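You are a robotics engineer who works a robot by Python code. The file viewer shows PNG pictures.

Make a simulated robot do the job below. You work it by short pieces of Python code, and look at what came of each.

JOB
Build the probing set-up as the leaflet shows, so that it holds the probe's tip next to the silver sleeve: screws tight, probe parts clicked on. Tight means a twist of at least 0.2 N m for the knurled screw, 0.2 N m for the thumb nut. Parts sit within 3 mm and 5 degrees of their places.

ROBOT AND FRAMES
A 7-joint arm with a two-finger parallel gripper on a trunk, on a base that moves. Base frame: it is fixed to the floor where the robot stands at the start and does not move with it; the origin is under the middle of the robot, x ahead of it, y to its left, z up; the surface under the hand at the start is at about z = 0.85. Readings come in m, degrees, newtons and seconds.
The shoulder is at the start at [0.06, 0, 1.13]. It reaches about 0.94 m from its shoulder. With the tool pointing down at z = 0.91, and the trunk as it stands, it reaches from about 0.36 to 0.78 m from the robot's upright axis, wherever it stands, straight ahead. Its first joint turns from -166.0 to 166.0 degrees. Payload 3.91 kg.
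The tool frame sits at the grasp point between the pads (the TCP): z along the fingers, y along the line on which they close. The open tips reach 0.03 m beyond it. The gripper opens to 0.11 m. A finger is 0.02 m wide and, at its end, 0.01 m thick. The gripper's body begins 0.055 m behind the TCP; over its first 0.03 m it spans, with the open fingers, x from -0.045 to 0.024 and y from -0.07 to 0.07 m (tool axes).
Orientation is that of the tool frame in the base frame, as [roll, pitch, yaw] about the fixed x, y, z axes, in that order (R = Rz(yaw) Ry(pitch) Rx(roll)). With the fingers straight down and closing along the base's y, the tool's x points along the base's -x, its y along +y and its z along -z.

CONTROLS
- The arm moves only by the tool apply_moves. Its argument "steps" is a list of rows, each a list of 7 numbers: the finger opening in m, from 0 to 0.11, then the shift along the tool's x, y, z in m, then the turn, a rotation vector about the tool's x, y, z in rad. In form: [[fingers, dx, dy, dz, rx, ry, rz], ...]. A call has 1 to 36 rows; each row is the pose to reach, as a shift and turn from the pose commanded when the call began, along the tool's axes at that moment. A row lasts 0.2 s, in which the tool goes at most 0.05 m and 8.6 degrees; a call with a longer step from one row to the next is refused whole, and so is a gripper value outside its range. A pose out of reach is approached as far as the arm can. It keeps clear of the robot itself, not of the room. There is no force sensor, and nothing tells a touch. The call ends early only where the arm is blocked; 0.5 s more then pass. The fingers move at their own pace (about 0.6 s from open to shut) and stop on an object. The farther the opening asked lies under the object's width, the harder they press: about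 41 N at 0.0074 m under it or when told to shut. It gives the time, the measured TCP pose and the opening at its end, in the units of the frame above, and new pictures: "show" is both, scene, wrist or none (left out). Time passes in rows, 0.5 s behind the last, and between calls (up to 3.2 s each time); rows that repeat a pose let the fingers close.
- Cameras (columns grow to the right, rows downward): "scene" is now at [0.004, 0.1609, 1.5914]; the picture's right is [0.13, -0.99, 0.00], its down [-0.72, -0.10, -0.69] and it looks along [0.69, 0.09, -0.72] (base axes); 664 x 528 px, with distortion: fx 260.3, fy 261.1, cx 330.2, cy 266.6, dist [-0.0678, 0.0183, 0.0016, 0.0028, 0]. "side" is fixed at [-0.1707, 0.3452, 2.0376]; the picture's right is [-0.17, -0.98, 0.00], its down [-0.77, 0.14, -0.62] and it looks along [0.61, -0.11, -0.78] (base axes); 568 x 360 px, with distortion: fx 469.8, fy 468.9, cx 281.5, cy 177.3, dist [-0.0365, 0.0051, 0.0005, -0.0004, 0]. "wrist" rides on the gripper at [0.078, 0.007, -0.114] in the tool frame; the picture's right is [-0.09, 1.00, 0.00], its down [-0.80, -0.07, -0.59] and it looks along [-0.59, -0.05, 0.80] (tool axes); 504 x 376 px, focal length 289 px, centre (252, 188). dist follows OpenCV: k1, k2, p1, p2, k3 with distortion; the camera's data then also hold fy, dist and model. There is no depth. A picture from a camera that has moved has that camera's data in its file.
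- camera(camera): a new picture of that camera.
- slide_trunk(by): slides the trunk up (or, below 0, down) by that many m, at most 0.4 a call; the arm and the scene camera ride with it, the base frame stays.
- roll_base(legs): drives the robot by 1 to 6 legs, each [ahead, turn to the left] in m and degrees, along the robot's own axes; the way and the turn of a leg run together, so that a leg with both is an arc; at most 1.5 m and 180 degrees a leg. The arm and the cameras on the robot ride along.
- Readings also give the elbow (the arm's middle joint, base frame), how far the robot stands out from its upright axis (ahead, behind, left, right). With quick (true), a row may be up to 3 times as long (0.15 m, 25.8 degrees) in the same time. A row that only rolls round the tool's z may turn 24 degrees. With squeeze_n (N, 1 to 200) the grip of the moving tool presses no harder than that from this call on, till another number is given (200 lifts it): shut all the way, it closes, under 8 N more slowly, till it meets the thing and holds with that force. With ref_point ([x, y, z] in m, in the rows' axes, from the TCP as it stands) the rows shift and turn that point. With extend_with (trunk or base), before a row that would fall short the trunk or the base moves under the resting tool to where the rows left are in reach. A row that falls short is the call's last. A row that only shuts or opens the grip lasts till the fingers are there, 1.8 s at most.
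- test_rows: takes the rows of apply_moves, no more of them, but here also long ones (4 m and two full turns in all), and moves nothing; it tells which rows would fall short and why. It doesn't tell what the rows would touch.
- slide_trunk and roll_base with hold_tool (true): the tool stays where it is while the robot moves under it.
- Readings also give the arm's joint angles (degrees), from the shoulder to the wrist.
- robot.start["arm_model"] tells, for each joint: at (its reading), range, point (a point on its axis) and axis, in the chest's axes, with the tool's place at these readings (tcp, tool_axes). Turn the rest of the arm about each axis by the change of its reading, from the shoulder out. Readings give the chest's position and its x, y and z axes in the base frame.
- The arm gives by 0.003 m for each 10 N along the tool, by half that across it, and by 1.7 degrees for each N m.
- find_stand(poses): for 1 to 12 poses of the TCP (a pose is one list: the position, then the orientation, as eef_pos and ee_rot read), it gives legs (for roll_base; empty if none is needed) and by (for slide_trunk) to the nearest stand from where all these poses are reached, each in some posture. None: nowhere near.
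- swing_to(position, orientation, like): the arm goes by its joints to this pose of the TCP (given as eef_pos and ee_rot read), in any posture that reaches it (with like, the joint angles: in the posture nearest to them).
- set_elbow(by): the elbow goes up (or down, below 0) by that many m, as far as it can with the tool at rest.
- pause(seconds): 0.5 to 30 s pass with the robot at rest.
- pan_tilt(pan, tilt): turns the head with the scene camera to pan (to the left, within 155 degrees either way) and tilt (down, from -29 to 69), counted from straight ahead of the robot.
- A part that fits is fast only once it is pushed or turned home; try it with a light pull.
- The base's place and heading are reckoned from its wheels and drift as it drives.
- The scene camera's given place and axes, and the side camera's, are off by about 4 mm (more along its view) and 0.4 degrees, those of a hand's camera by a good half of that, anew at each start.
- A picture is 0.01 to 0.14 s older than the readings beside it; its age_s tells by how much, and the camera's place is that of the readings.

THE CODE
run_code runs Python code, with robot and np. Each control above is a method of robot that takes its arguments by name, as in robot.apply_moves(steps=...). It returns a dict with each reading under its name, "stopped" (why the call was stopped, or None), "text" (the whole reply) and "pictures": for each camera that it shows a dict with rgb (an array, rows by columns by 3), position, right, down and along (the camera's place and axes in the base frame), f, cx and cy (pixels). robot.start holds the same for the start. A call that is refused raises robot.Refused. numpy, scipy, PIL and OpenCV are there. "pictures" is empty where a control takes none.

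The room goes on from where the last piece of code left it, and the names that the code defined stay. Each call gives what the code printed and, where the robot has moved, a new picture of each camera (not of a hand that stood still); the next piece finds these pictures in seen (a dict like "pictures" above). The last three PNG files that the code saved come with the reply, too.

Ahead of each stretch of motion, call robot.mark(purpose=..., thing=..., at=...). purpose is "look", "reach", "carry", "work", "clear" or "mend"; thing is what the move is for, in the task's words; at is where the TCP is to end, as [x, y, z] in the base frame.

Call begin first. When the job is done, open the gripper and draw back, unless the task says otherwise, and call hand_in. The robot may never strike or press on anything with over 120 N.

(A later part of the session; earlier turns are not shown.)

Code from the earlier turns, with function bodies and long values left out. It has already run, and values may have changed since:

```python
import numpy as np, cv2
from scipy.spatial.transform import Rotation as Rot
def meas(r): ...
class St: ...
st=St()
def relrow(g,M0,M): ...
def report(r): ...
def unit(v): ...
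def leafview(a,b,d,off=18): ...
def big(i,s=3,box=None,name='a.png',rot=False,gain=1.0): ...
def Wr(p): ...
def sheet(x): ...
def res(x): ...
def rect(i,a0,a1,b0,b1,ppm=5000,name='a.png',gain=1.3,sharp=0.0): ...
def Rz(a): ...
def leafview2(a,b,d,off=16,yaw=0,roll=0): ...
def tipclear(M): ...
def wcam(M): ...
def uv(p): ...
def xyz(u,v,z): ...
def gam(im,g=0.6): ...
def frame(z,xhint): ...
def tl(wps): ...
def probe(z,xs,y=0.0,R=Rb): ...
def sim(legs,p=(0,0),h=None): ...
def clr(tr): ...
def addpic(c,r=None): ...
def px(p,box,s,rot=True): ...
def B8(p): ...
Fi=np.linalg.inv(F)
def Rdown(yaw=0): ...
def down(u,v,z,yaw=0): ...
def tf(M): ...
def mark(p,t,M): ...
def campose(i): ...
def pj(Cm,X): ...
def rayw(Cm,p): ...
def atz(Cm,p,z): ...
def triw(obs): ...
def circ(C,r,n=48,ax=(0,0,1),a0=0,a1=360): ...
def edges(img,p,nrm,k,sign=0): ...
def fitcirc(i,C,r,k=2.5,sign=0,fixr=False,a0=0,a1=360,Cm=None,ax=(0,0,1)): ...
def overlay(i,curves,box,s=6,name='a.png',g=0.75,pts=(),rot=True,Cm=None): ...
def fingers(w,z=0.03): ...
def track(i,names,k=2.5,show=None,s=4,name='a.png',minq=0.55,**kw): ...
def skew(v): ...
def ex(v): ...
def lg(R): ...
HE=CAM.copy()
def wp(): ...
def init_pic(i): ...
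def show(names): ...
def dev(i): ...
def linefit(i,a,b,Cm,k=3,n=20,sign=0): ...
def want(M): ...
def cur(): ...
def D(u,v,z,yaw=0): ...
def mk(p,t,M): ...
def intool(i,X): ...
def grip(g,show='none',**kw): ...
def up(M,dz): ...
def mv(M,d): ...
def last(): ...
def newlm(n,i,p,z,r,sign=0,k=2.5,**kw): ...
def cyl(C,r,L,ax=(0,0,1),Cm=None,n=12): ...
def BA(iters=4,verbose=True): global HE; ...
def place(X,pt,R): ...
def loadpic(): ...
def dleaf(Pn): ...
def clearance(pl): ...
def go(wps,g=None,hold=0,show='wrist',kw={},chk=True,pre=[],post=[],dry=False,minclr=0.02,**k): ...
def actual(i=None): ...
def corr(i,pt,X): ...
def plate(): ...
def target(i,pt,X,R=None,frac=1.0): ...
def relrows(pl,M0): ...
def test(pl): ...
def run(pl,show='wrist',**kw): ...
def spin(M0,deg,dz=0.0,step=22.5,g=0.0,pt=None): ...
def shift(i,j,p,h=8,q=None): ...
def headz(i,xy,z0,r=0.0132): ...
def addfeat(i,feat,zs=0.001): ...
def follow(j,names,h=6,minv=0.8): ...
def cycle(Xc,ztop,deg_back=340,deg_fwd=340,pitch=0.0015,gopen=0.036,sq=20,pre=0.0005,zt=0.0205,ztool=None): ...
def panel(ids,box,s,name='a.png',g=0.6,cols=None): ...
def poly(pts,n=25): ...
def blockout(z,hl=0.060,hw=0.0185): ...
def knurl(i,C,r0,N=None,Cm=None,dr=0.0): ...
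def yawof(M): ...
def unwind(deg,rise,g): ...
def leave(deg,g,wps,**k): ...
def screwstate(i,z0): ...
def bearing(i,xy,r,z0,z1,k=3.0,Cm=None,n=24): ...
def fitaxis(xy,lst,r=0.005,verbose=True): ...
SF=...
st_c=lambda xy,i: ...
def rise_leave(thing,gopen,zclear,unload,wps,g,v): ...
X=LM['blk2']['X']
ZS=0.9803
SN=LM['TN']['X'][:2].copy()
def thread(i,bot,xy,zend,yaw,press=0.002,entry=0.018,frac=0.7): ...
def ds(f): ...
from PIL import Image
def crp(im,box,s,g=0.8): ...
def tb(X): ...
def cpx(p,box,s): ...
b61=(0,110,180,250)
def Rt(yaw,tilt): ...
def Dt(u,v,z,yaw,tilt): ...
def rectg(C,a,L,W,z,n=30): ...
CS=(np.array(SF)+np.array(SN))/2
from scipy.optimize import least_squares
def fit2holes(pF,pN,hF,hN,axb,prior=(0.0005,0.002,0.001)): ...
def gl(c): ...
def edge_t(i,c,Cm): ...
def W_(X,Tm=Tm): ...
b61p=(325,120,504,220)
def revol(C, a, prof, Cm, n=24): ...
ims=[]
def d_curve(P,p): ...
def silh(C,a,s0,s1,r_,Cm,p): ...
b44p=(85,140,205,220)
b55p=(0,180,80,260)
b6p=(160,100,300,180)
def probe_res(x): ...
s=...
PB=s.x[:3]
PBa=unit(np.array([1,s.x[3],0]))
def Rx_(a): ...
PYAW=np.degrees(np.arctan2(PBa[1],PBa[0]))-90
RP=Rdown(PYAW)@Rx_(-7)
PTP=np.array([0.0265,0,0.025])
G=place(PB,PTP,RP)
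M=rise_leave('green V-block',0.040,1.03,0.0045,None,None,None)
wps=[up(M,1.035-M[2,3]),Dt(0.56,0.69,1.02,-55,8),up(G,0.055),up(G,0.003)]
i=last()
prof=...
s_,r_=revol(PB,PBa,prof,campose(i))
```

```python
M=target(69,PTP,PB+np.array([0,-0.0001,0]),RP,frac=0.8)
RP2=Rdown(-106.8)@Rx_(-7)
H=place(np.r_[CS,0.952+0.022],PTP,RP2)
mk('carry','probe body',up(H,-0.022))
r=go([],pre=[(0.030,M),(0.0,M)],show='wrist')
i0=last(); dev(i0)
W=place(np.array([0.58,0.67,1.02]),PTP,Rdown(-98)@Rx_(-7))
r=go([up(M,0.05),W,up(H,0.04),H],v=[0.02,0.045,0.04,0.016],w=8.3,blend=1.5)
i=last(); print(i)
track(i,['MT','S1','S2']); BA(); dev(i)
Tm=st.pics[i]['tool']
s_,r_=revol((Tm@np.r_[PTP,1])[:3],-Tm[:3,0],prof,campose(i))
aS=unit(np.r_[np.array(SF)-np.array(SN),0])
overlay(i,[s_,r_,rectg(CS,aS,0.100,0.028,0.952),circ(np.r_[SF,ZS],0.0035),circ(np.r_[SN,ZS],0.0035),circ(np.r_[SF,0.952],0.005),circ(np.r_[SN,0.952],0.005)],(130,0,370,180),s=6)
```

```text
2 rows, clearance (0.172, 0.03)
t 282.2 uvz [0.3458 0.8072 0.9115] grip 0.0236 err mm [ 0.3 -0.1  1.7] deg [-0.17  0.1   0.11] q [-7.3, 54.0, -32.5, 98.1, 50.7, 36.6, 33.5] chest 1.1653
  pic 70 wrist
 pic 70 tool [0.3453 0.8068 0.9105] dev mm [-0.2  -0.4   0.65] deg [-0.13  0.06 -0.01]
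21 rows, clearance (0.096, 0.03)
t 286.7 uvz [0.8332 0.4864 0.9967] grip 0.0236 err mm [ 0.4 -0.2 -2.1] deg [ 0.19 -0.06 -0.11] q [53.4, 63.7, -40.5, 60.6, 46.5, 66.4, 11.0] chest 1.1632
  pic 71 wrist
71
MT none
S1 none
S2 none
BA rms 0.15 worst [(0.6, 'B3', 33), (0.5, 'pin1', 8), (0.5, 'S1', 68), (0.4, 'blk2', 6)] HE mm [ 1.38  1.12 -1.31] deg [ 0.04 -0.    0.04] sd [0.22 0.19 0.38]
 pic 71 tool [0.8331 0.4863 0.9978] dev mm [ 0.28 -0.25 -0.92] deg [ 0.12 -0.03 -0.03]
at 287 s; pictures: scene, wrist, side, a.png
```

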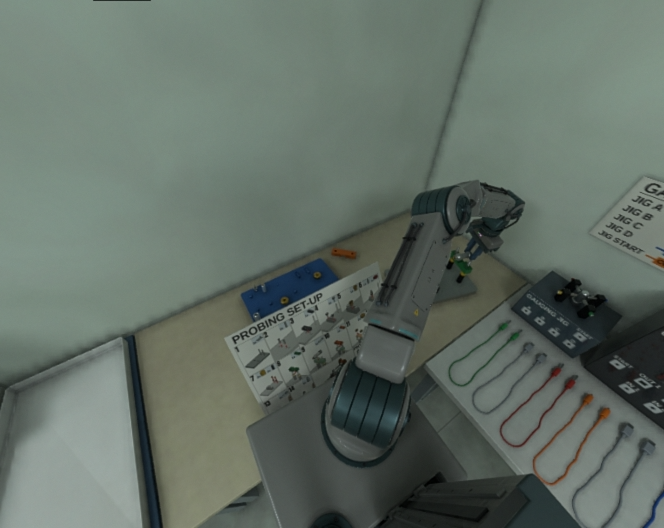

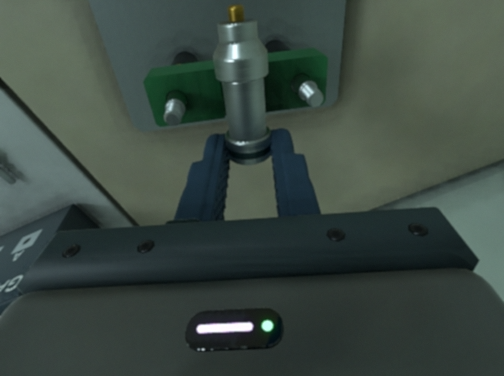

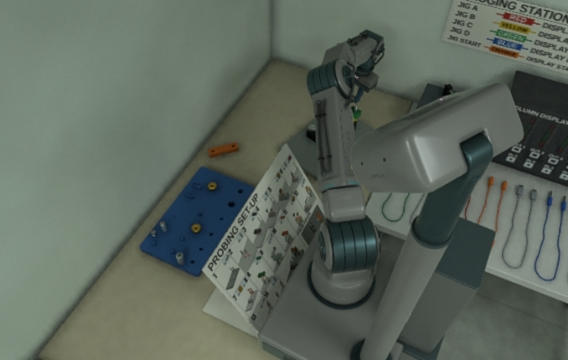

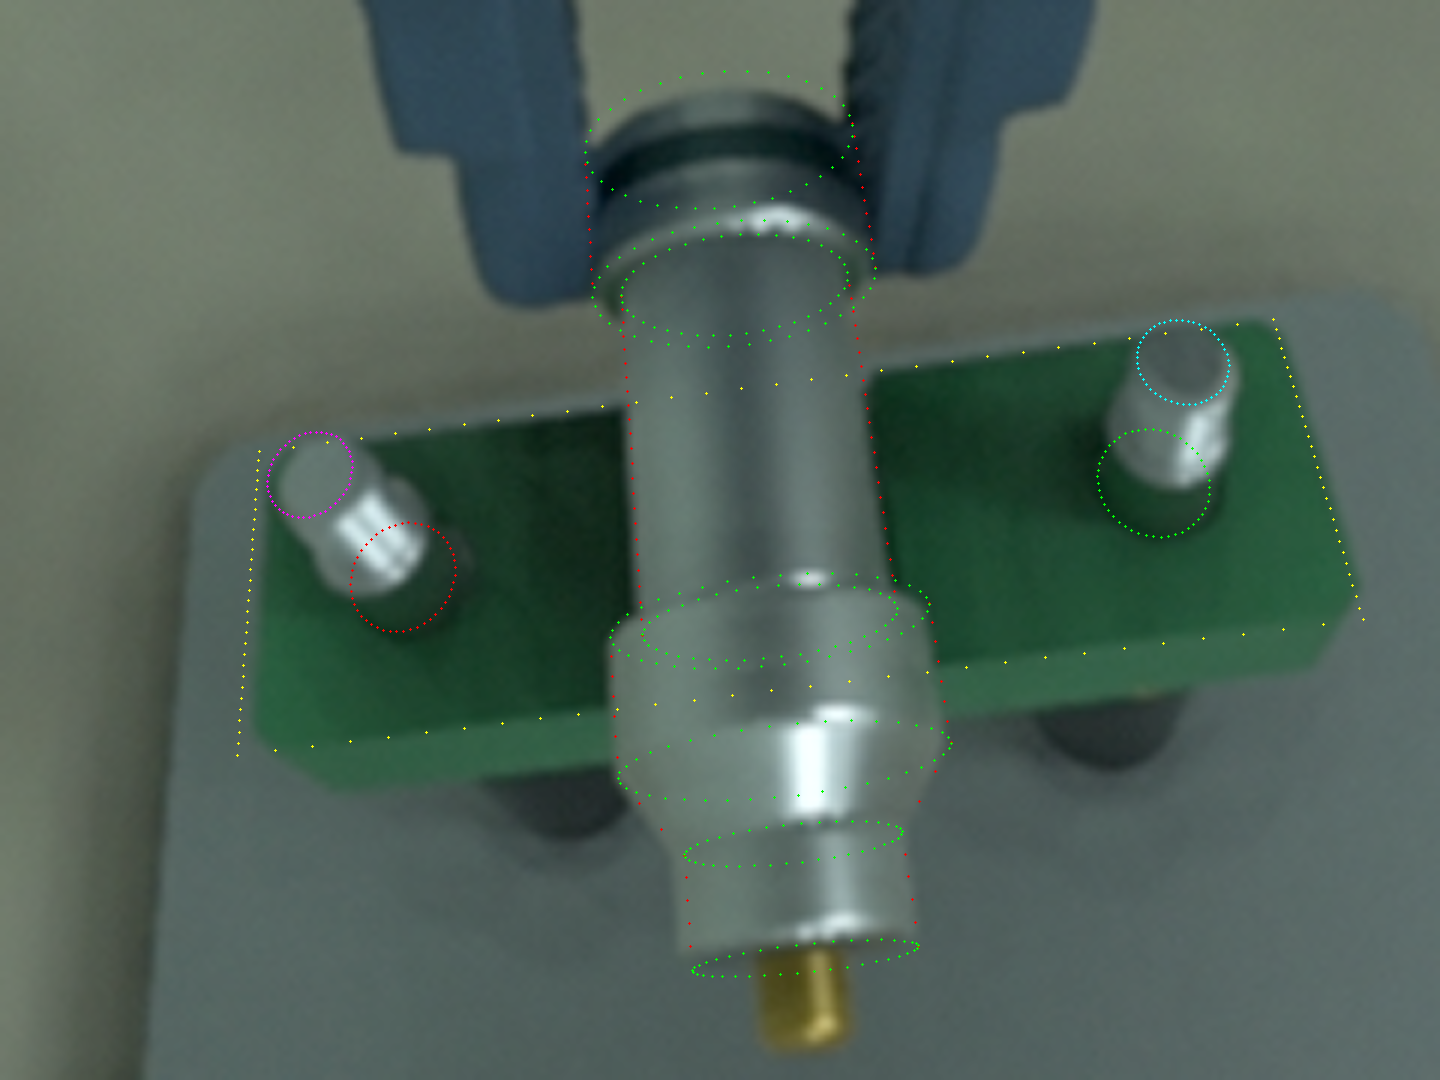

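```python
from scipy.ndimage import gaussian_filter
def ringpts(C,a,s,r_,Cm,a0,a1,n=12):
    o=Cm[:3,3]; d=o-C; d=d-(d@a)*a; e1=unit(d); e2=np.cross(a,e1); t=np.radians(np.linspace(a0,a1,n))
    return C+s*a+r_*(np.cos(t)[:,None]*e1+np.sin(t)[:,None]*e2)
def silpts(C,a,s0,s1,r_,Cm,sg,n=10):
    o=Cm[:3,3]; d=o-C; d=d-(d@a)*a; dd=np.linalg.norm(d); e1=d/dd; e2=np.cross(a,e1); c_=r_/dd
    return np.array([C+s*a+r_*(c_*e1+sg*np.sqrt(1-c_*c_)*e2) for s in np.linspace(s0,s1,n)])
def featpts(C,a,ft,Cm):
    return ringpts(C,a,ft[1],ft[2],Cm,ft[3],ft[4]) if ft[0]=='r' else silpts(C,a,ft[1],ft[2],ft[3],Cm,ft[4])
def nrm(p):
    t=np.gradient(p,axis=0); t/=np.linalg.norm(t,axis=1)[:,None]; return np.c_[t[:,1],-t[:,0]]
def measure(i,C,a,fts,Cm,k=2.5):
    img=gaussian_filter(st.pics[i]['rgb'].astype(float),(0.6,0.6,0)); out=[]
    for ft in fts:
        p=pj(Cm,featpts(C,a,ft,Cm)); n_=nrm(p); off,w=edges(img,p,n_,k,0); out.append((p+off[:,None]*n_,off,w))
    return out
FP=[('s',-0.010,0.008,0.010,1),('s',-0.010,0.008,0.010,-1),('s',-0.023,-0.016,0.0125,1),('s',-0.023,-0.016,0.0125,-1),('s',-0.036,-0.031,0.0085,1),('s',-0.036,-0.031,0.0085,-1),('s',-0.0415,-0.038,0.0036,1),('s',-0.0415,-0.038,0.0036,-1),
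    ('r',0.0283,0.0122,-35,35),('r',0.0238,0.0125,-40,40),('r',0.0202,0.0125,-40,40),('r',-0.0436,0.003,-50,50),('r',-0.0368,0.0083,-22,22)]
for i in (69,70,71):
    if i==69: C=intool(69,PB); a=st.pics[69]['tool'][:3,:3].T@PBa
    else: C=PTP+np.array([0,0,0.001]); a=np.array([-1.,0,0])
    m=measure(i,C,a,FP,HE,k=2.0)
    print(i,np.round(C,4),np.round(a,4),[ (round(float(np.median(o[1])),2),round(float(np.std(o[1])),1)) for o in m])
for p in [(236,6),(250,152),(237,35),(228,76)]: print(p,shift(70,71,np.array(p,float),h=6))
```

```text
69 [0.0266 0.0002 0.0285] [-1.      0.0006  0.0001] [(0.22, 0.1), (0.4, 0.1), (0.18, 0.2), (-0.01, 0.1), (-0.14, 0.1), (0.2, 0.1), (-0.2, 0.2), (-0.14, 0.1), (0.07, 0.2), (0.81, 0.1), (0.84, 0.1), (0.0, 0.8), (-0.84, 0.1)]
70 [0.0265 0.     0.026 ] [-1.  0.  0.] [(0.46, 0.1), (0.6, 0.1), (1.09, 0.4), (0.66, 0.1), (0.87, 0.1), (1.16, 0.0), (1.21, 0.2), (1.01, 0.1), (-0.25, 0.4), (0.96, 0.1), (0.99, 0.2), (0.0, 1.0), (-0.47, 0.2)]
71 [0.0265 0.     0.026 ] [-1.  0.  0.] [(0.47, 0.7), (0.63, 0.2), (0.69, 0.1), (0.51, 0.1), (0.72, 0.1), (0.93, 0.1), (1.86, 0.9), (-0.35, 0.1), (-0.6, 0.2), (0.88, 0.1), (1.01, 0.2), (0.0, 0.0), (-0.42, 0.3)]
(236, 6) (array([234.875,   6.875]), 0.8063392639160156)
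(250, 152) (array([249.625, 152.   ]), 0.9958322644233704)
(237, 35) (array([239.75,  34.5 ]), 0.9393236637115479)
(228, 76) (array([228.  ,  75.25]), 0.9688990712165833)
at 287 s; pictures: none, as the robot has not moved
```

```python
def fitrev(i,C0,a0,fts,Cm,bias=None,prior=(0.002,0.002,0.002,0.03,0.03),k=2.0,skip=()):
    m=measure(i,C0,a0,fts,Cm,k); a0=unit(a0); e1=unit(np.cross(a0,[0.0,1.0,0.0]) if abs(a0[1])<0.9 else np.cross(a0,[1.0,0,0])); e2=np.cross(a0,e1)
    def mod(x): return C0+x[:3],unit(a0+x[3]*e1+x[4]*e2)
    def rs(x):
        C,a=mod(x); R=[]
        for n_,(ft,(q,off,w)) in enumerate(zip(fts,m)):
            if n_ in skip: continue
            p=pj(Cm,featpts(C,a,ft,Cm)); R.append((((q-p)*nrm(p)).sum(1)-(0 if bias is None else bias[n_]))/0.6)
        return np.r_[np.concatenate(R),x/np.array(prior)]
    s=least_squares(rs,np.zeros(5),x_scale=1e-3,loss='soft_l1'); return mod(s.x)+(float(np.sqrt(np.mean(s.fun**2))*0.6),)
C=intool(69,PB); a=st.pics[69]['tool'][:3,:3].T@PBa
bias=[float(np.median(o[1])) for o in measure(69,C,a,FP,HE,k=2.0)]
bias[:8]=[0.1,0.2,0.1,0.0,0,0,-0.1,-0.1]
for i in (69,70,71):
    C0=C if i==69 else PTP+np.array([0,0,0.0012])
    o=fitrev(i,C0,np.array([-1.,0,0]),FP,HE,bias,skip=(6,7,11)); print(i,np.round(o[0]*1e3,2),np.round(o[1],4),round(o[2],2))
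PTP2,aP2=o[0],o[1]
Cm=campose(71); bS=np.array([aS[1],-aS[0],0]); C3=np.r_[CS,0.952]; print(bS)
for nm,s0,s1,t in [('rear L',0.013,0.028,0.014),('rear R',-0.028,-0.016,0.014),('front L',0.016,0.045,-0.014),('front R',-0.045,-0.018,-0.014)]:
    X,q,w=linefit(71,C3+s0*aS+t*bS,C3+s1*aS+t*bS,Cm,k=2.5)
    P=np.array([atz(Cm,p,0.952) for p in q]); print(nm,np.round(np.median((P-C3)@bS)*1e3,2),np.round(np.std((P-C3)@bS)*1e3,2))
for nm,s in [('far end',0.05),('near end',-0.05)]:
    X,q,w=linefit(71,C3+s*aS-0.009*bS,C3+s*aS+0.006*bS,Cm,k=3)
    P=np.array([atz(Cm,p,0.952) for p in q]); print(nm,np.round(np.median((P-C3)@aS)*1e3,2),np.round(np.std((P-C3)@aS)*1e3,2))
for xy in (SF,SN): print(fitcirc(71,np.r_[xy,ZS],0.0035))
Tm=st.pics[71]['tool']; X=(Tm@np.r_[PTP2,1])[:3]; print((X-C3)@bS*1e3,(X-C3)@aS*1e3,X[2],Tm[:3,:3]@aP2)
```

```text
69 [26.68  0.25 28.28] [-1.      0.0028  0.0075] 0.14
70 [26.41  0.2  26.1 ] [-1.     -0.0075  0.0039] 0.22
71 [26.57  0.16 25.98] [-0.9998 -0.0068  0.0189] 0.32
[ 0.9561 -0.293   0.    ]
Traceback (most recent call last):
  File "code122", line 20, in <module>
    X,q,w=linefit(71,C3+s0*aS+t*bS,C3+s1*aS+t*bS,Cm,k=2.5)
    ^^^^^
ValueError: too many values to unpack (expected 3)
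at 287 s; pictures: none, as the robot has not moved
```

```python
def lineq(i,a,b,Cm,k=2.5,n=20):
    img=gaussian_filter(st.pics[i]['rgb'].astype(float),(0.6,0.6,0)); p=pj(Cm,np.linspace(a,b,n)); n_=nrm(p); off,w=edges(img,p,n_,k,0); return p+off[:,None]*n_
for nm,s0,s1,t in [('rear L',0.013,0.028,0.014),('rear R',-0.028,-0.016,0.014),('front L',0.016,0.045,-0.014),('front R',-0.045,-0.018,-0.014)]:
    q=lineq(71,C3+s0*aS+t*bS,C3+s1*aS+t*bS,Cm,k=2.5)
    P=np.array([atz(Cm,p,0.952) for p in q]); print(nm,np.round(np.median((P-C3)@bS)*1e3,2),np.round(np.std((P-C3)@bS)*1e3,2))
for nm,s in [('far end',0.05),('near end',-0.05)]:
    q=lineq(71,C3+s*aS-0.009*bS,C3+s*aS+0.006*bS,Cm,k=3)
    P=np.array([atz(Cm,p,0.952) for p in q]); print(nm,np.round(np.median((P-C3)@aS)*1e3,2),np.round(np.std((P-C3)@aS)*1e3,2))
for xy in (SF,SN): print(fitcirc(71,np.r_[xy,ZS],0.0035))
Tm=st.pics[71]['tool']; X=(Tm@np.r_[PTP2,1])[:3]; print((X-C3)@bS*1e3,(X-C3)@aS*1e3,X[2],Tm[:3,:3]@aP2)
```

```text
rear L 13.72 0.1
rear R 14.07 0.06
front L -13.88 0.09
front R -13.5 0.09
far end 48.85 0.07
near end -50.61 0.05
{'p': array([315.5289,  99.0231]), 'r': np.float64(0.0035850210468001097), 'C': array([0.8177, 0.53  , 0.9798]), 'rms': 0.32558834148343835, 'q': 0.7333333333333333}
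{'p': array([171.9128, 118.3354]), 'r': np.float64(0.003993220745940305), 'C': array([0.7977, 0.4635, 0.98  ]), 'rms': 0.529861820261934, 'q': 0.4666666666666667}
0.3007685135098971 0.1337381539351379 0.9720821978536146 [ 0.9557 -0.2937 -0.0199]
at 287 s; pictures: none, as the robot has not moved
```

```python
GV=C3+0.0001*bS-0.0007*aS
Tg=target(71,np.array([0.0265,0.0001,0.0262]),GV,Rdown(-106.5)@Rx_(-7),frac=0.8)
r=go([up(Tg,0.012),up(Tg,-0.002)],v=[0.006,0.004])
j=loadpic(); dev(j)
big(j,s=5,box=(110,0,390,190),rot=True)
```

```text
7 rows, clearance (0.292, 0.347)
t 288.3 uvz [0.8324 0.4867 0.9788] grip 0.0236 err mm [-0.1  0.7  2.1] deg [ 0.41 -0.01 -0.34] q [53.7, 65.0, -39.6, 61.1, 47.1, 64.6, 10.3] chest 1.1633
  pic 72 wrist
 pic 72 tool [0.833  0.4864 0.9788] dev mm [0.52 0.41 2.05] deg [ 0.39  0.04 -0.31]
at 288 s; pictures: scene, wrist, side, a.png
```

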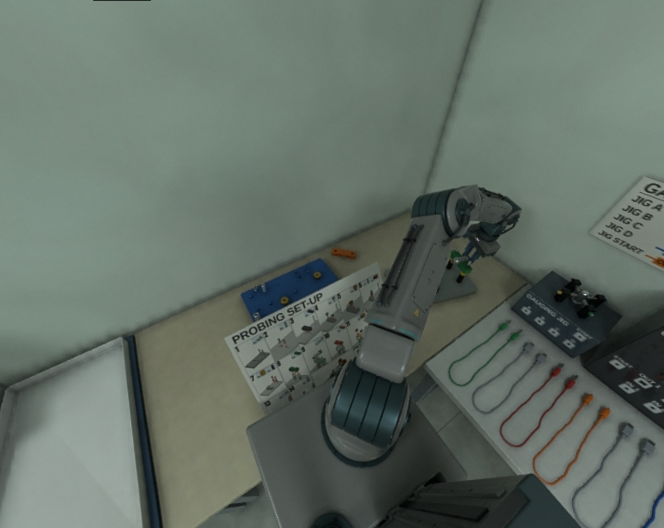

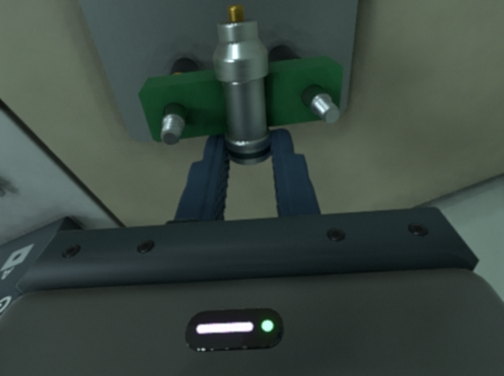

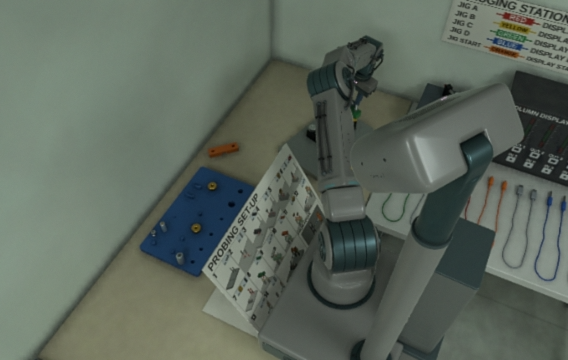

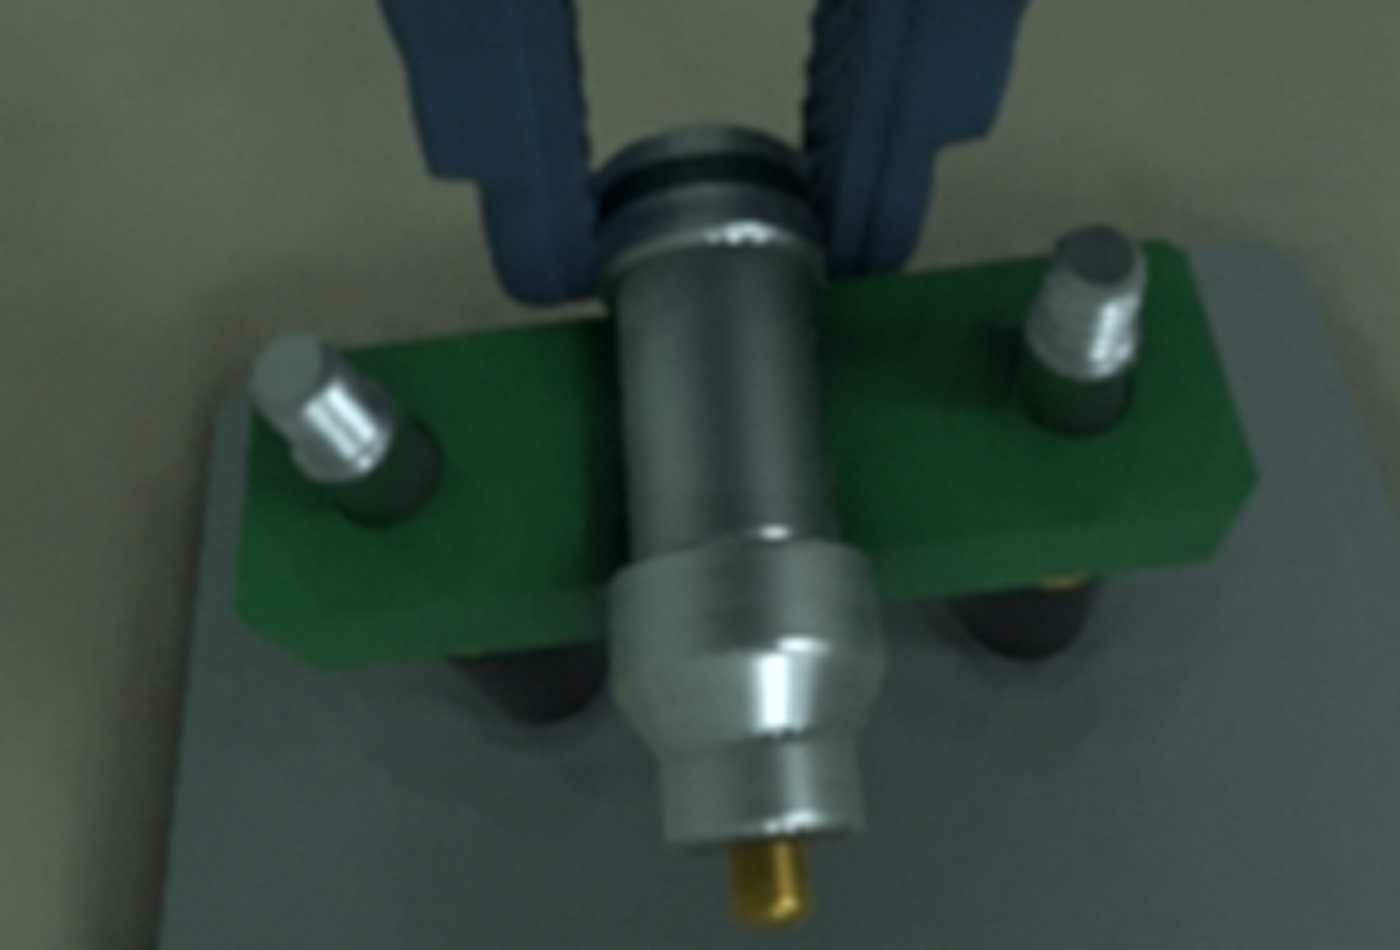

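```python
O1=np.array([0.4964,0.8474,0.862]); O2=np.array([0.5455,0.7974,0.862])
ob1=[];ob2=[]
for i in (6,61,64):
    a_=fitcirc(i,O1,0.0052,sign=1); b_=fitcirc(i,O2,0.0052,sign=1); print(i,a_,b_)
    if i!=61 and a_: ob1.append((i,a_['p']))
    if b_: ob2.append((i,b_['p']))
ob1.append((61,px((346,158),b61,6)))
O1,e1=triw(ob1); O2,e2=triw(ob2); print(O1,e1,O2,e2,np.linalg.norm(O1-O2))
OC=(O1+O2)/2; OA=unit(np.r_[(O1-O2)[:2],0]); OY=np.degrees(np.arctan2(OA[1],OA[0]))-90; print(OC,OY)
TO=25
G=place(np.r_[OC[:2]-0.025*OA[:2],0.8565],np.array([0,0,0.027]),Rt(OY,TO))
print('lowest tip corner',min((G@np.array([x,0,0.03,1]))[2] for x in (-0.01,0.01)))
M=up(cur(),0.002)
wps=[up(M,1.04-M[2,3]),Dt(0.66,0.66,1.03,-15,12),up(G,0.055),up(G,0.003)]
pl=go(wps,g=[0.036,0.044,0.044,0.044],v=[0.03,0.045,0.045,0.015],w=8.3,blend=1.5,dry=True)
```

```text
6 {'p': array([103.0101, 162.7015]), 'r': np.float64(0.00453373903634681), 'C': array([0.4963, 0.8471, 0.8618]), 'rms': 0.12743961034809198, 'q': 1.0} {'p': array([ 64.6587, 142.0338]), 'r': np.float64(0.004308380392498228), 'C': array([0.5458, 0.7977, 0.8622]), 'rms': 0.1650906365317283, 'q': 1.0}
61 {'p': array([121.9736, 223.226 ]), 'r': np.float64(0.005247378723965663), 'C': array([0.4962, 0.8475, 0.8621]), 'rms': 0.2792847700761631, 'q': 0.6333333333333333} {'p': array([ 15.911 , 170.6582]), 'r': np.float64(0.0053419751679208705), 'C': array([0.5463, 0.7977, 0.8623]), 'rms': 0.2560078646414077, 'q': 0.9333333333333333}
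64 {'p': array([483.8387, 222.0132]), 'r': np.float64(0.004623947448769115), 'C': array([0.493 , 0.8469, 0.8627]), 'rms': 0.22563189061140249, 'q': 0.9} {'p': array([491.0138, 183.0591]), 'r': np.float64(0.004980995228835317), 'C': array([0.5437, 0.7975, 0.8629]), 'rms': 0.23421246874772178, 'q': 0.9166666666666666}
[0.495  0.8458 0.8637] [array([-0.1, -0.1]), array([-0.2,  0.3]), array([ 0.2, -0.1])] [0.5448 0.797  0.8636] [array([-0.1, -0.1]), array([ 0.3, -0.1]), array([-0.1,  0.2])] 0.06975908437498574
[0.5199 0.8214 0.8637] 45.55148034859579
lowest tip corner 0.8495548940214831
26 rows (0.155, 0.042) every row is in reach
at 288 s; pictures: scene, wrist, side
```

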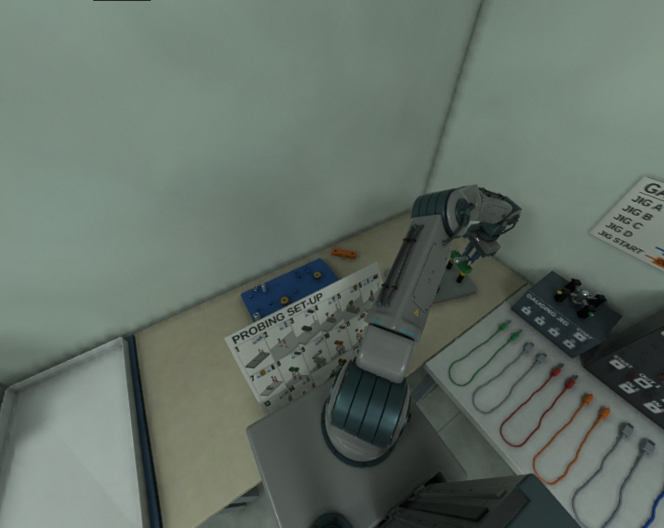

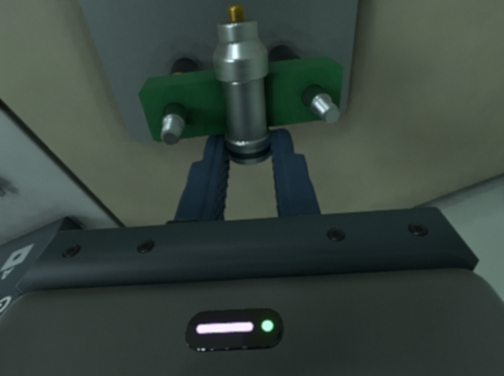

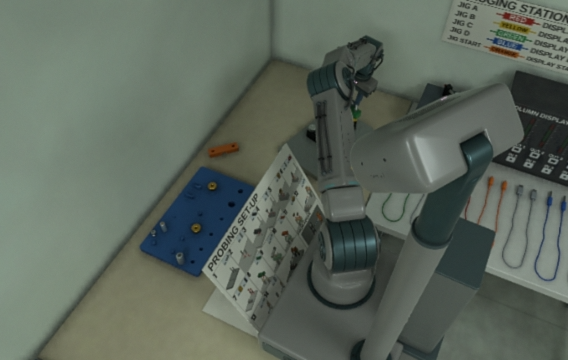

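```python
M=rise_leave('probe body',0.035,1.04,0.0018,None,None,None)
wps=[up(M,1.04-M[2,3]),Dt(0.66,0.66,1.03,-15,12),up(G,0.055),up(G,0.003)]
mk('reach','orange clamp',G)
r=go(wps,g=[0.035,0.043,0.043,0.043],v=[0.03,0.045,0.045,0.015],w=8.3,blend=1.5)
i=last(); print(i); dev(i)
f1=fitcirc(i,O1,0.0052,sign=1); f2=fitcirc(i,O2,0.0052,sign=1); print(f1,f2)
cs=[rectg(OC,OA,0.1,0.028,OC[2]),rectg(OC,OA,0.1,0.028,0.8472),circ(O1,0.0052),circ(O2,0.0052)]
overlay(i,cs,(150,30,350,240),s=5)
```

```text
2 rows, clearance (0.292, 0.347)
t 289.1 uvz [0.8321 0.4866 0.9785] grip 0.0348 err mm [-0.4  0.7 -0. ] deg [0.09 0.29 0.16] q [53.7, 65.2, -39.7, 60.7, 46.7, 65.1, 10.3] chest 1.1632
26 rows, clearance (0.155, 0.042)
t 294.7 uvz [0.5452 0.7976 0.8843] grip 0.0424 err mm [-0.7  1.7  0.3] deg [ 0.06 -0.06  0.09] q [42.0, 63.8, 2.5, 72.7, 31.8, 47.4, -110.9] chest 1.1638
  pic 73 wrist
73
 pic 73 tool [0.5456 0.7965 0.8842] dev mm [-0.34  0.56  0.2 ] deg [ 0.02 -0.04  0.01]
{'p': array([257.3288, 202.2693]), 'r': np.float64(0.004616480833535011), 'C': array([0.4945, 0.8456, 0.864 ]), 'rms': 0.2132398819355142, 'q': 0.9833333333333333} {'p': array([248.7598, 144.8088]), 'r': np.float64(0.005184804517041212), 'C': array([0.5444, 0.7969, 0.864 ]), 'rms': 0.29128087909053435, 'q': 0.9833333333333333}
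at 295 s; pictures: scene, wrist, side, a.png
```

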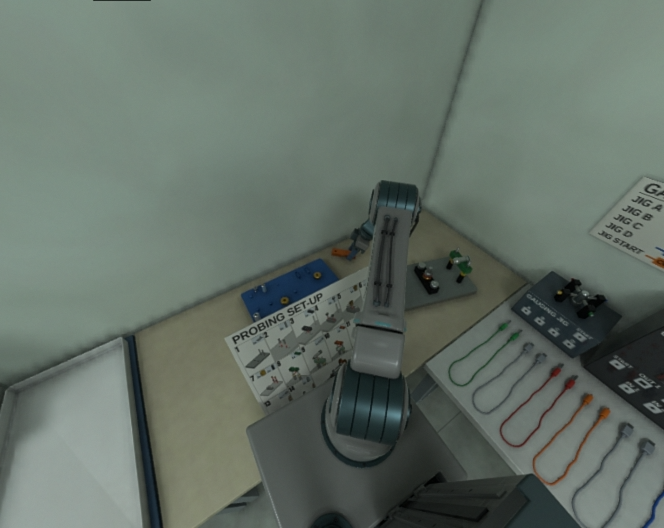

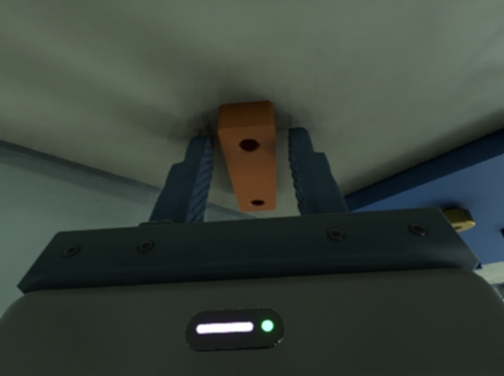

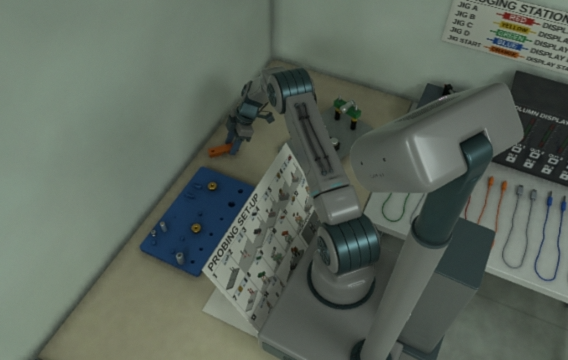

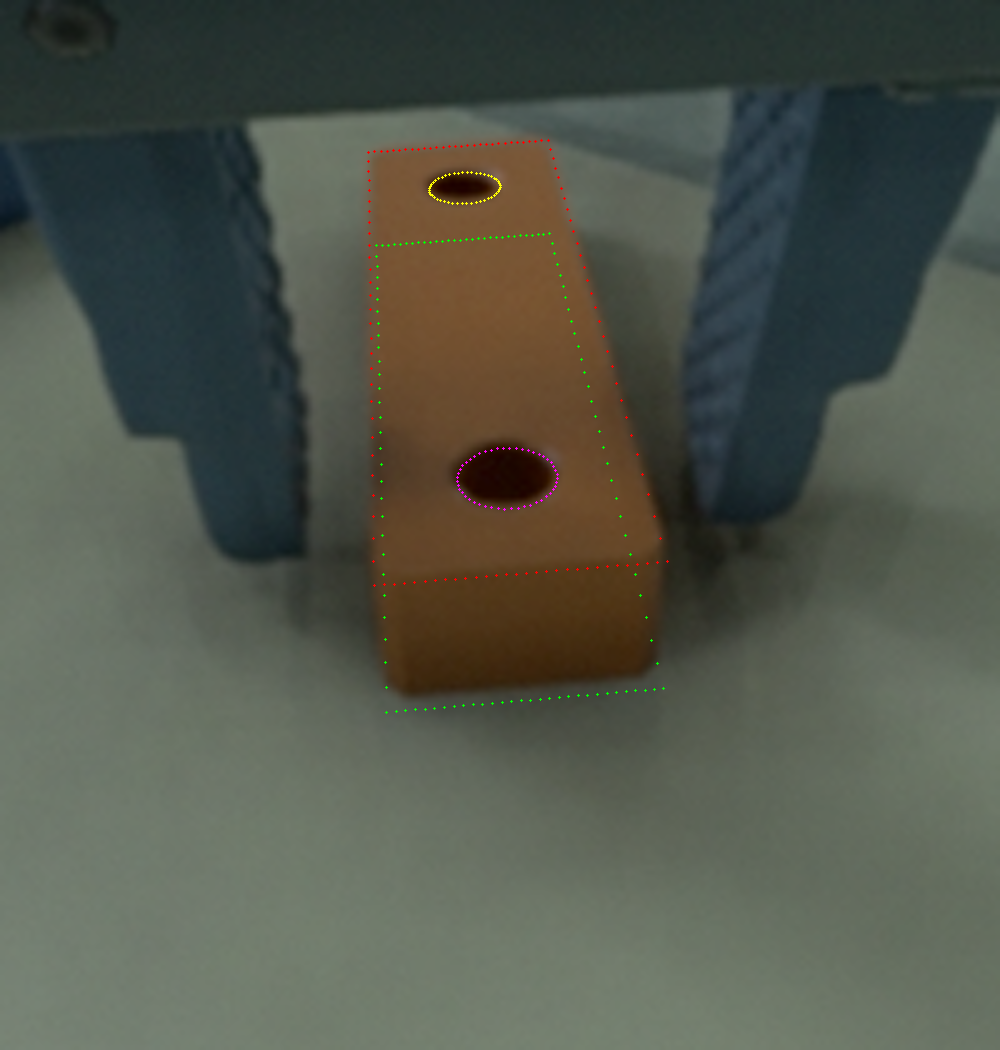

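```python
Oc=(f1['C']+f2['C'])/2; OA=unit(np.r_[(f1['C']-f2['C'])[:2],0]); OY=np.degrees(np.arctan2(OA[1],OA[0]))-90; print(Oc,OY)
PTO=np.array([0,0,0.027]); Xg=np.r_[Oc[:2]-0.025*OA[:2],0.8569]
M=target(73,PTO,Xg,Rt(OY,TO),frac=0.8)
Mi=np.linalg.inv(place(Xg,PTO,Rt(OY,TO)))
hF=(Mi@np.r_[Oc+0.035*OA,1])[:3]; hN=(Mi@np.r_[Oc-0.035*OA,1])[:3]; axb=Mi[:3,2]; cO=(hF+hN)/2
H=place(np.r_[CS,ZS+0.015+0.014],cO,Rt(-16.8,TO))
mk('carry','orange clamp',up(H,-0.041))
r=go([],pre=[(0.034,M),(0.0,M)],show='wrist')
i0=last(); dev(i0)
W=place(np.array([0.72,0.63,1.02]),cO,Rt(3,TO))
r=go([up(M,0.045),W,H],v=[0.02,0.04,0.035],w=8.3,blend=1.5)
i=last(); print(i)
track(i,['S1','MT','S2']); BA(); dev(i)
for k in (i0,i):
    fF=fitcirc(k,hF,0.0050,sign=1,Cm=HE,ax=axb); fN=fitcirc(k,hN,0.0052,sign=1,Cm=HE,ax=axb); print(fF,fN)
    gF,gN=fit2holes(fF['p'],fN['p'],hF,hN,axb)
Tm=st.pics[i]['tool']; print([(Tm@np.r_[h,1])[:3] for h in (gF,gN)],SF,SN)
cs=[rectg(CS,aS,0.1,0.028,0.952),circ(np.r_[SF,ZS],0.004),circ(np.r_[SN,0.952],0.005),circ(np.r_[SN,0.9665],0.005),circ(np.r_[SN,ZS],0.004)]
cs+=[circ((Tm@np.r_[h,1])[:3],0.0052) for h in (gF,gN)]
overlay(i,cs,(150,0,350,230),s=5)
```

```text
[0.5194 0.8212 0.864 ] 45.72151002388446
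2 rows, clearance (0.193, 0.042)
t 295.3 uvz [0.5455 0.7959 0.8827] grip 0.0275 err mm [-0.2  0.5  1.5] deg [ 0.01 -0.17 -0.07] q [42.1, 63.9, 2.6, 72.8, 31.8, 47.1, -111.0] chest 1.1639
  pic 74 wrist
 pic 74 tool [0.5455 0.7953 0.8822] dev mm [-0.31 -0.02  0.96] deg [ 0.05 -0.07 -0.06]
16 rows, clearance (0.175, 0.042)
t 299.0 uvz [0.7976 0.4641 1.0263] grip 0.0275 err mm [-0.2  1.8 -0.4] deg [-0.1   0.03  0.09] q [69.5, 46.8, -13.3, 82.5, 44.5, 48.5, -92.3] chest 1.1642
  pic 75 wrist
75
S1 d [-0.17  1.23] r 13.26 q 0.88 
MT d [-0.14  1.55] r 6.02 q 0.87 
S2 d [-0.16  2.65] r 13.25 q 0.38 REJ
BA rms 0.15 worst [(0.6, 'B3', 33), (0.5, 'S1', 68), (0.5, 'pin1', 8), (0.4, 'blk2', 6)] HE mm [ 1.35  1.12 -1.49] deg [0.05 0.01 0.02] sd [0.22 0.19 0.37]
 pic 75 tool [0.7976 0.4625 1.0262] dev mm [-0.17  0.18 -0.51] deg [-0.13  0.03  0.12]
{'p': array([256.6395, 204.865 ]), 'r': np.float64(0.004749535074169527), 'C': array([-0.0567,  0.0001,  0.0465]), 'rms': 0.2004864131923011, 'q': 0.9666666666666667} {'p': array([248.6682, 148.0607]), 'r': np.float64(0.005237881104713745), 'C': array([0.0066, 0.0004, 0.0168]), 'rms': 0.26135146184794594, 'q': 0.9666666666666667}
x mm [ 0.04  0.25 -0.91] deg [-0.23 -0.04] res [ 0.   0.2 -0.  -0.1  0.1  0.3 -0.5 -0.2 -0.2]
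{'p': array([256.1009, 204.7806]), 'r': np.float64(0.00486530461669487), 'C': array([-0.0566, -0.0003,  0.0465]), 'rms': 0.12481287123086934, 'q': 1.0} {'p': array([248.2141, 147.5868]), 'r': np.float64(0.005124917216121722), 'C': array([0.0068, 0.0002, 0.0169]), 'rms': 0.19769156778325245, 'q': 0.9333333333333333}
x mm [-0.11 -0.05 -1.04] deg [-0.36  0.04] res [ 0.  -0.2 -0.   0.2 -0.2 -0.  -0.5 -0.3  0.2]
[array([0.8183, 0.5307, 1.0077]), array([0.7978, 0.4638, 1.0078])] [0.8187 0.5308] [0.798  0.4635]
at 299 s; pictures: scene, wrist, side, a.png
```

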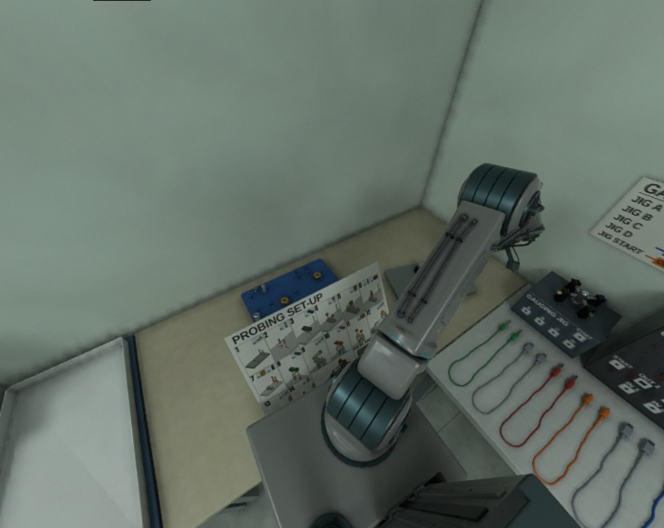

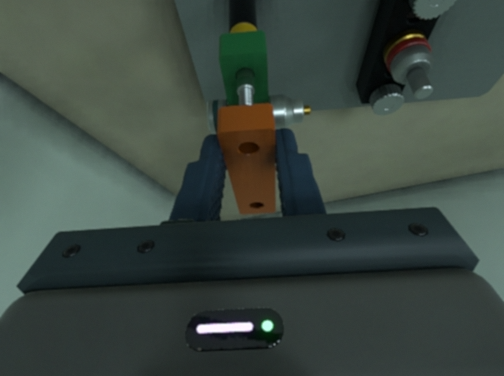

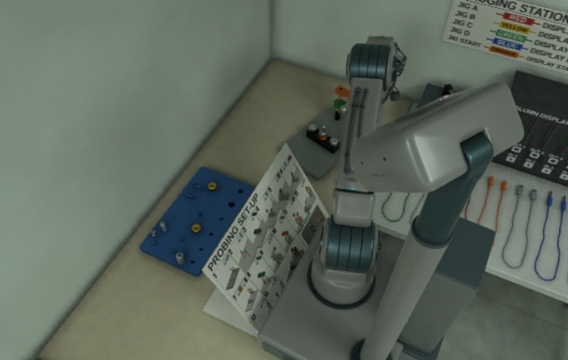

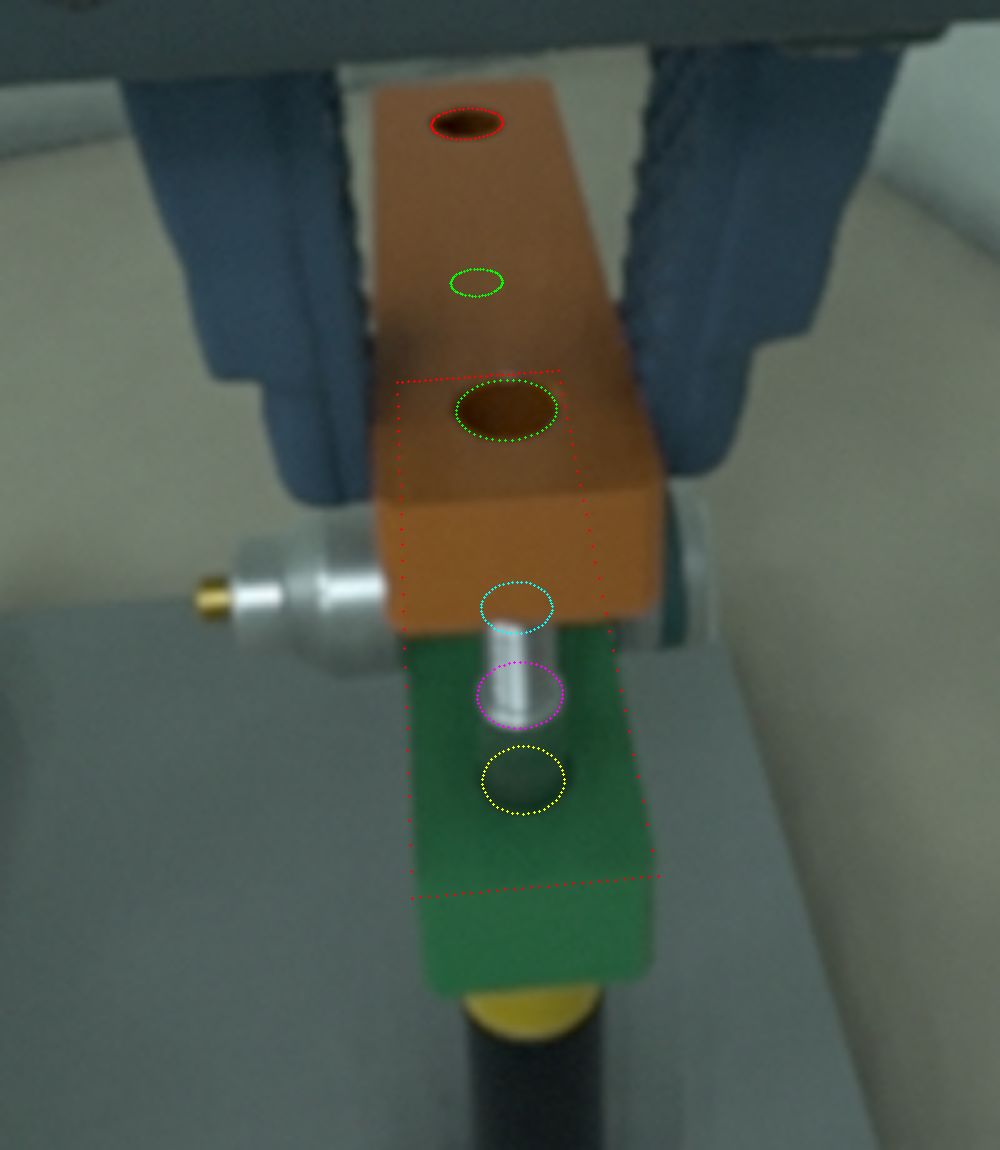

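```python
botO=(gF+gN)/2-0.0145*axb
Tg=target(75,botO,np.r_[CS+np.array([0.0001,-0.0002]),0.952],Rt(-16.8,TO),frac=0.7)
h=ZS-0.952
r=go([up(Tg,h+0.005),up(Tg,0.009)],v=[0.007,0.005],show='wrist')
j=loadpic(); dev(j)
e=(Fi@meas(r))[2,3]-cur()[2,3]; print(e)
if e<0.002:
    r=go([up(Tg,-0.002)],v=[0.004])
    j=loadpic(); dev(j)
big(j,s=5,box=(130,20,380,230),rot=True,gain=1.3)
Tm=st.pics[j]['tool']; print([(Tm@np.r_[h_,1])[:3] for h_ in (gF,gN)])
```

```text
8 rows, clearance (0.286, 0.401)
t 300.8 uvz [0.7973 0.4624 0.9946] grip 0.0275 err mm [-0.8  0.3  0.3] deg [ 0.15  0.13 -0.04] q [70.6, 49.4, -11.6, 83.1, 46.1, 45.5, -94.6] chest 1.1642
  pic 76 wrist
 pic 76 tool [0.7979 0.4625 0.9946] dev mm [-0.14  0.41  0.29] deg [ 0.15  0.09 -0.06]
0.0003114812267341893
5 rows, clearance (0.285, 0.401)
t 301.9 uvz [0.7985 0.463  0.9867] grip 0.0275 err mm [0.5 0.9 3.4] deg [ 0.1  -0.04  0.07] q [70.9, 50.3, -11.2, 82.9, 46.3, 44.9, -95.2] chest 1.1653
  pic 77 wrist
 pic 77 tool [0.7989 0.4629 0.9869] dev mm [0.87 0.84 3.66] deg [ 0.05 -0.08  0.05]
[array([0.8198, 0.5311, 0.9687]), array([0.7991, 0.4643, 0.9685])]
at 302 s; pictures: scene, wrist, side, a.png
```

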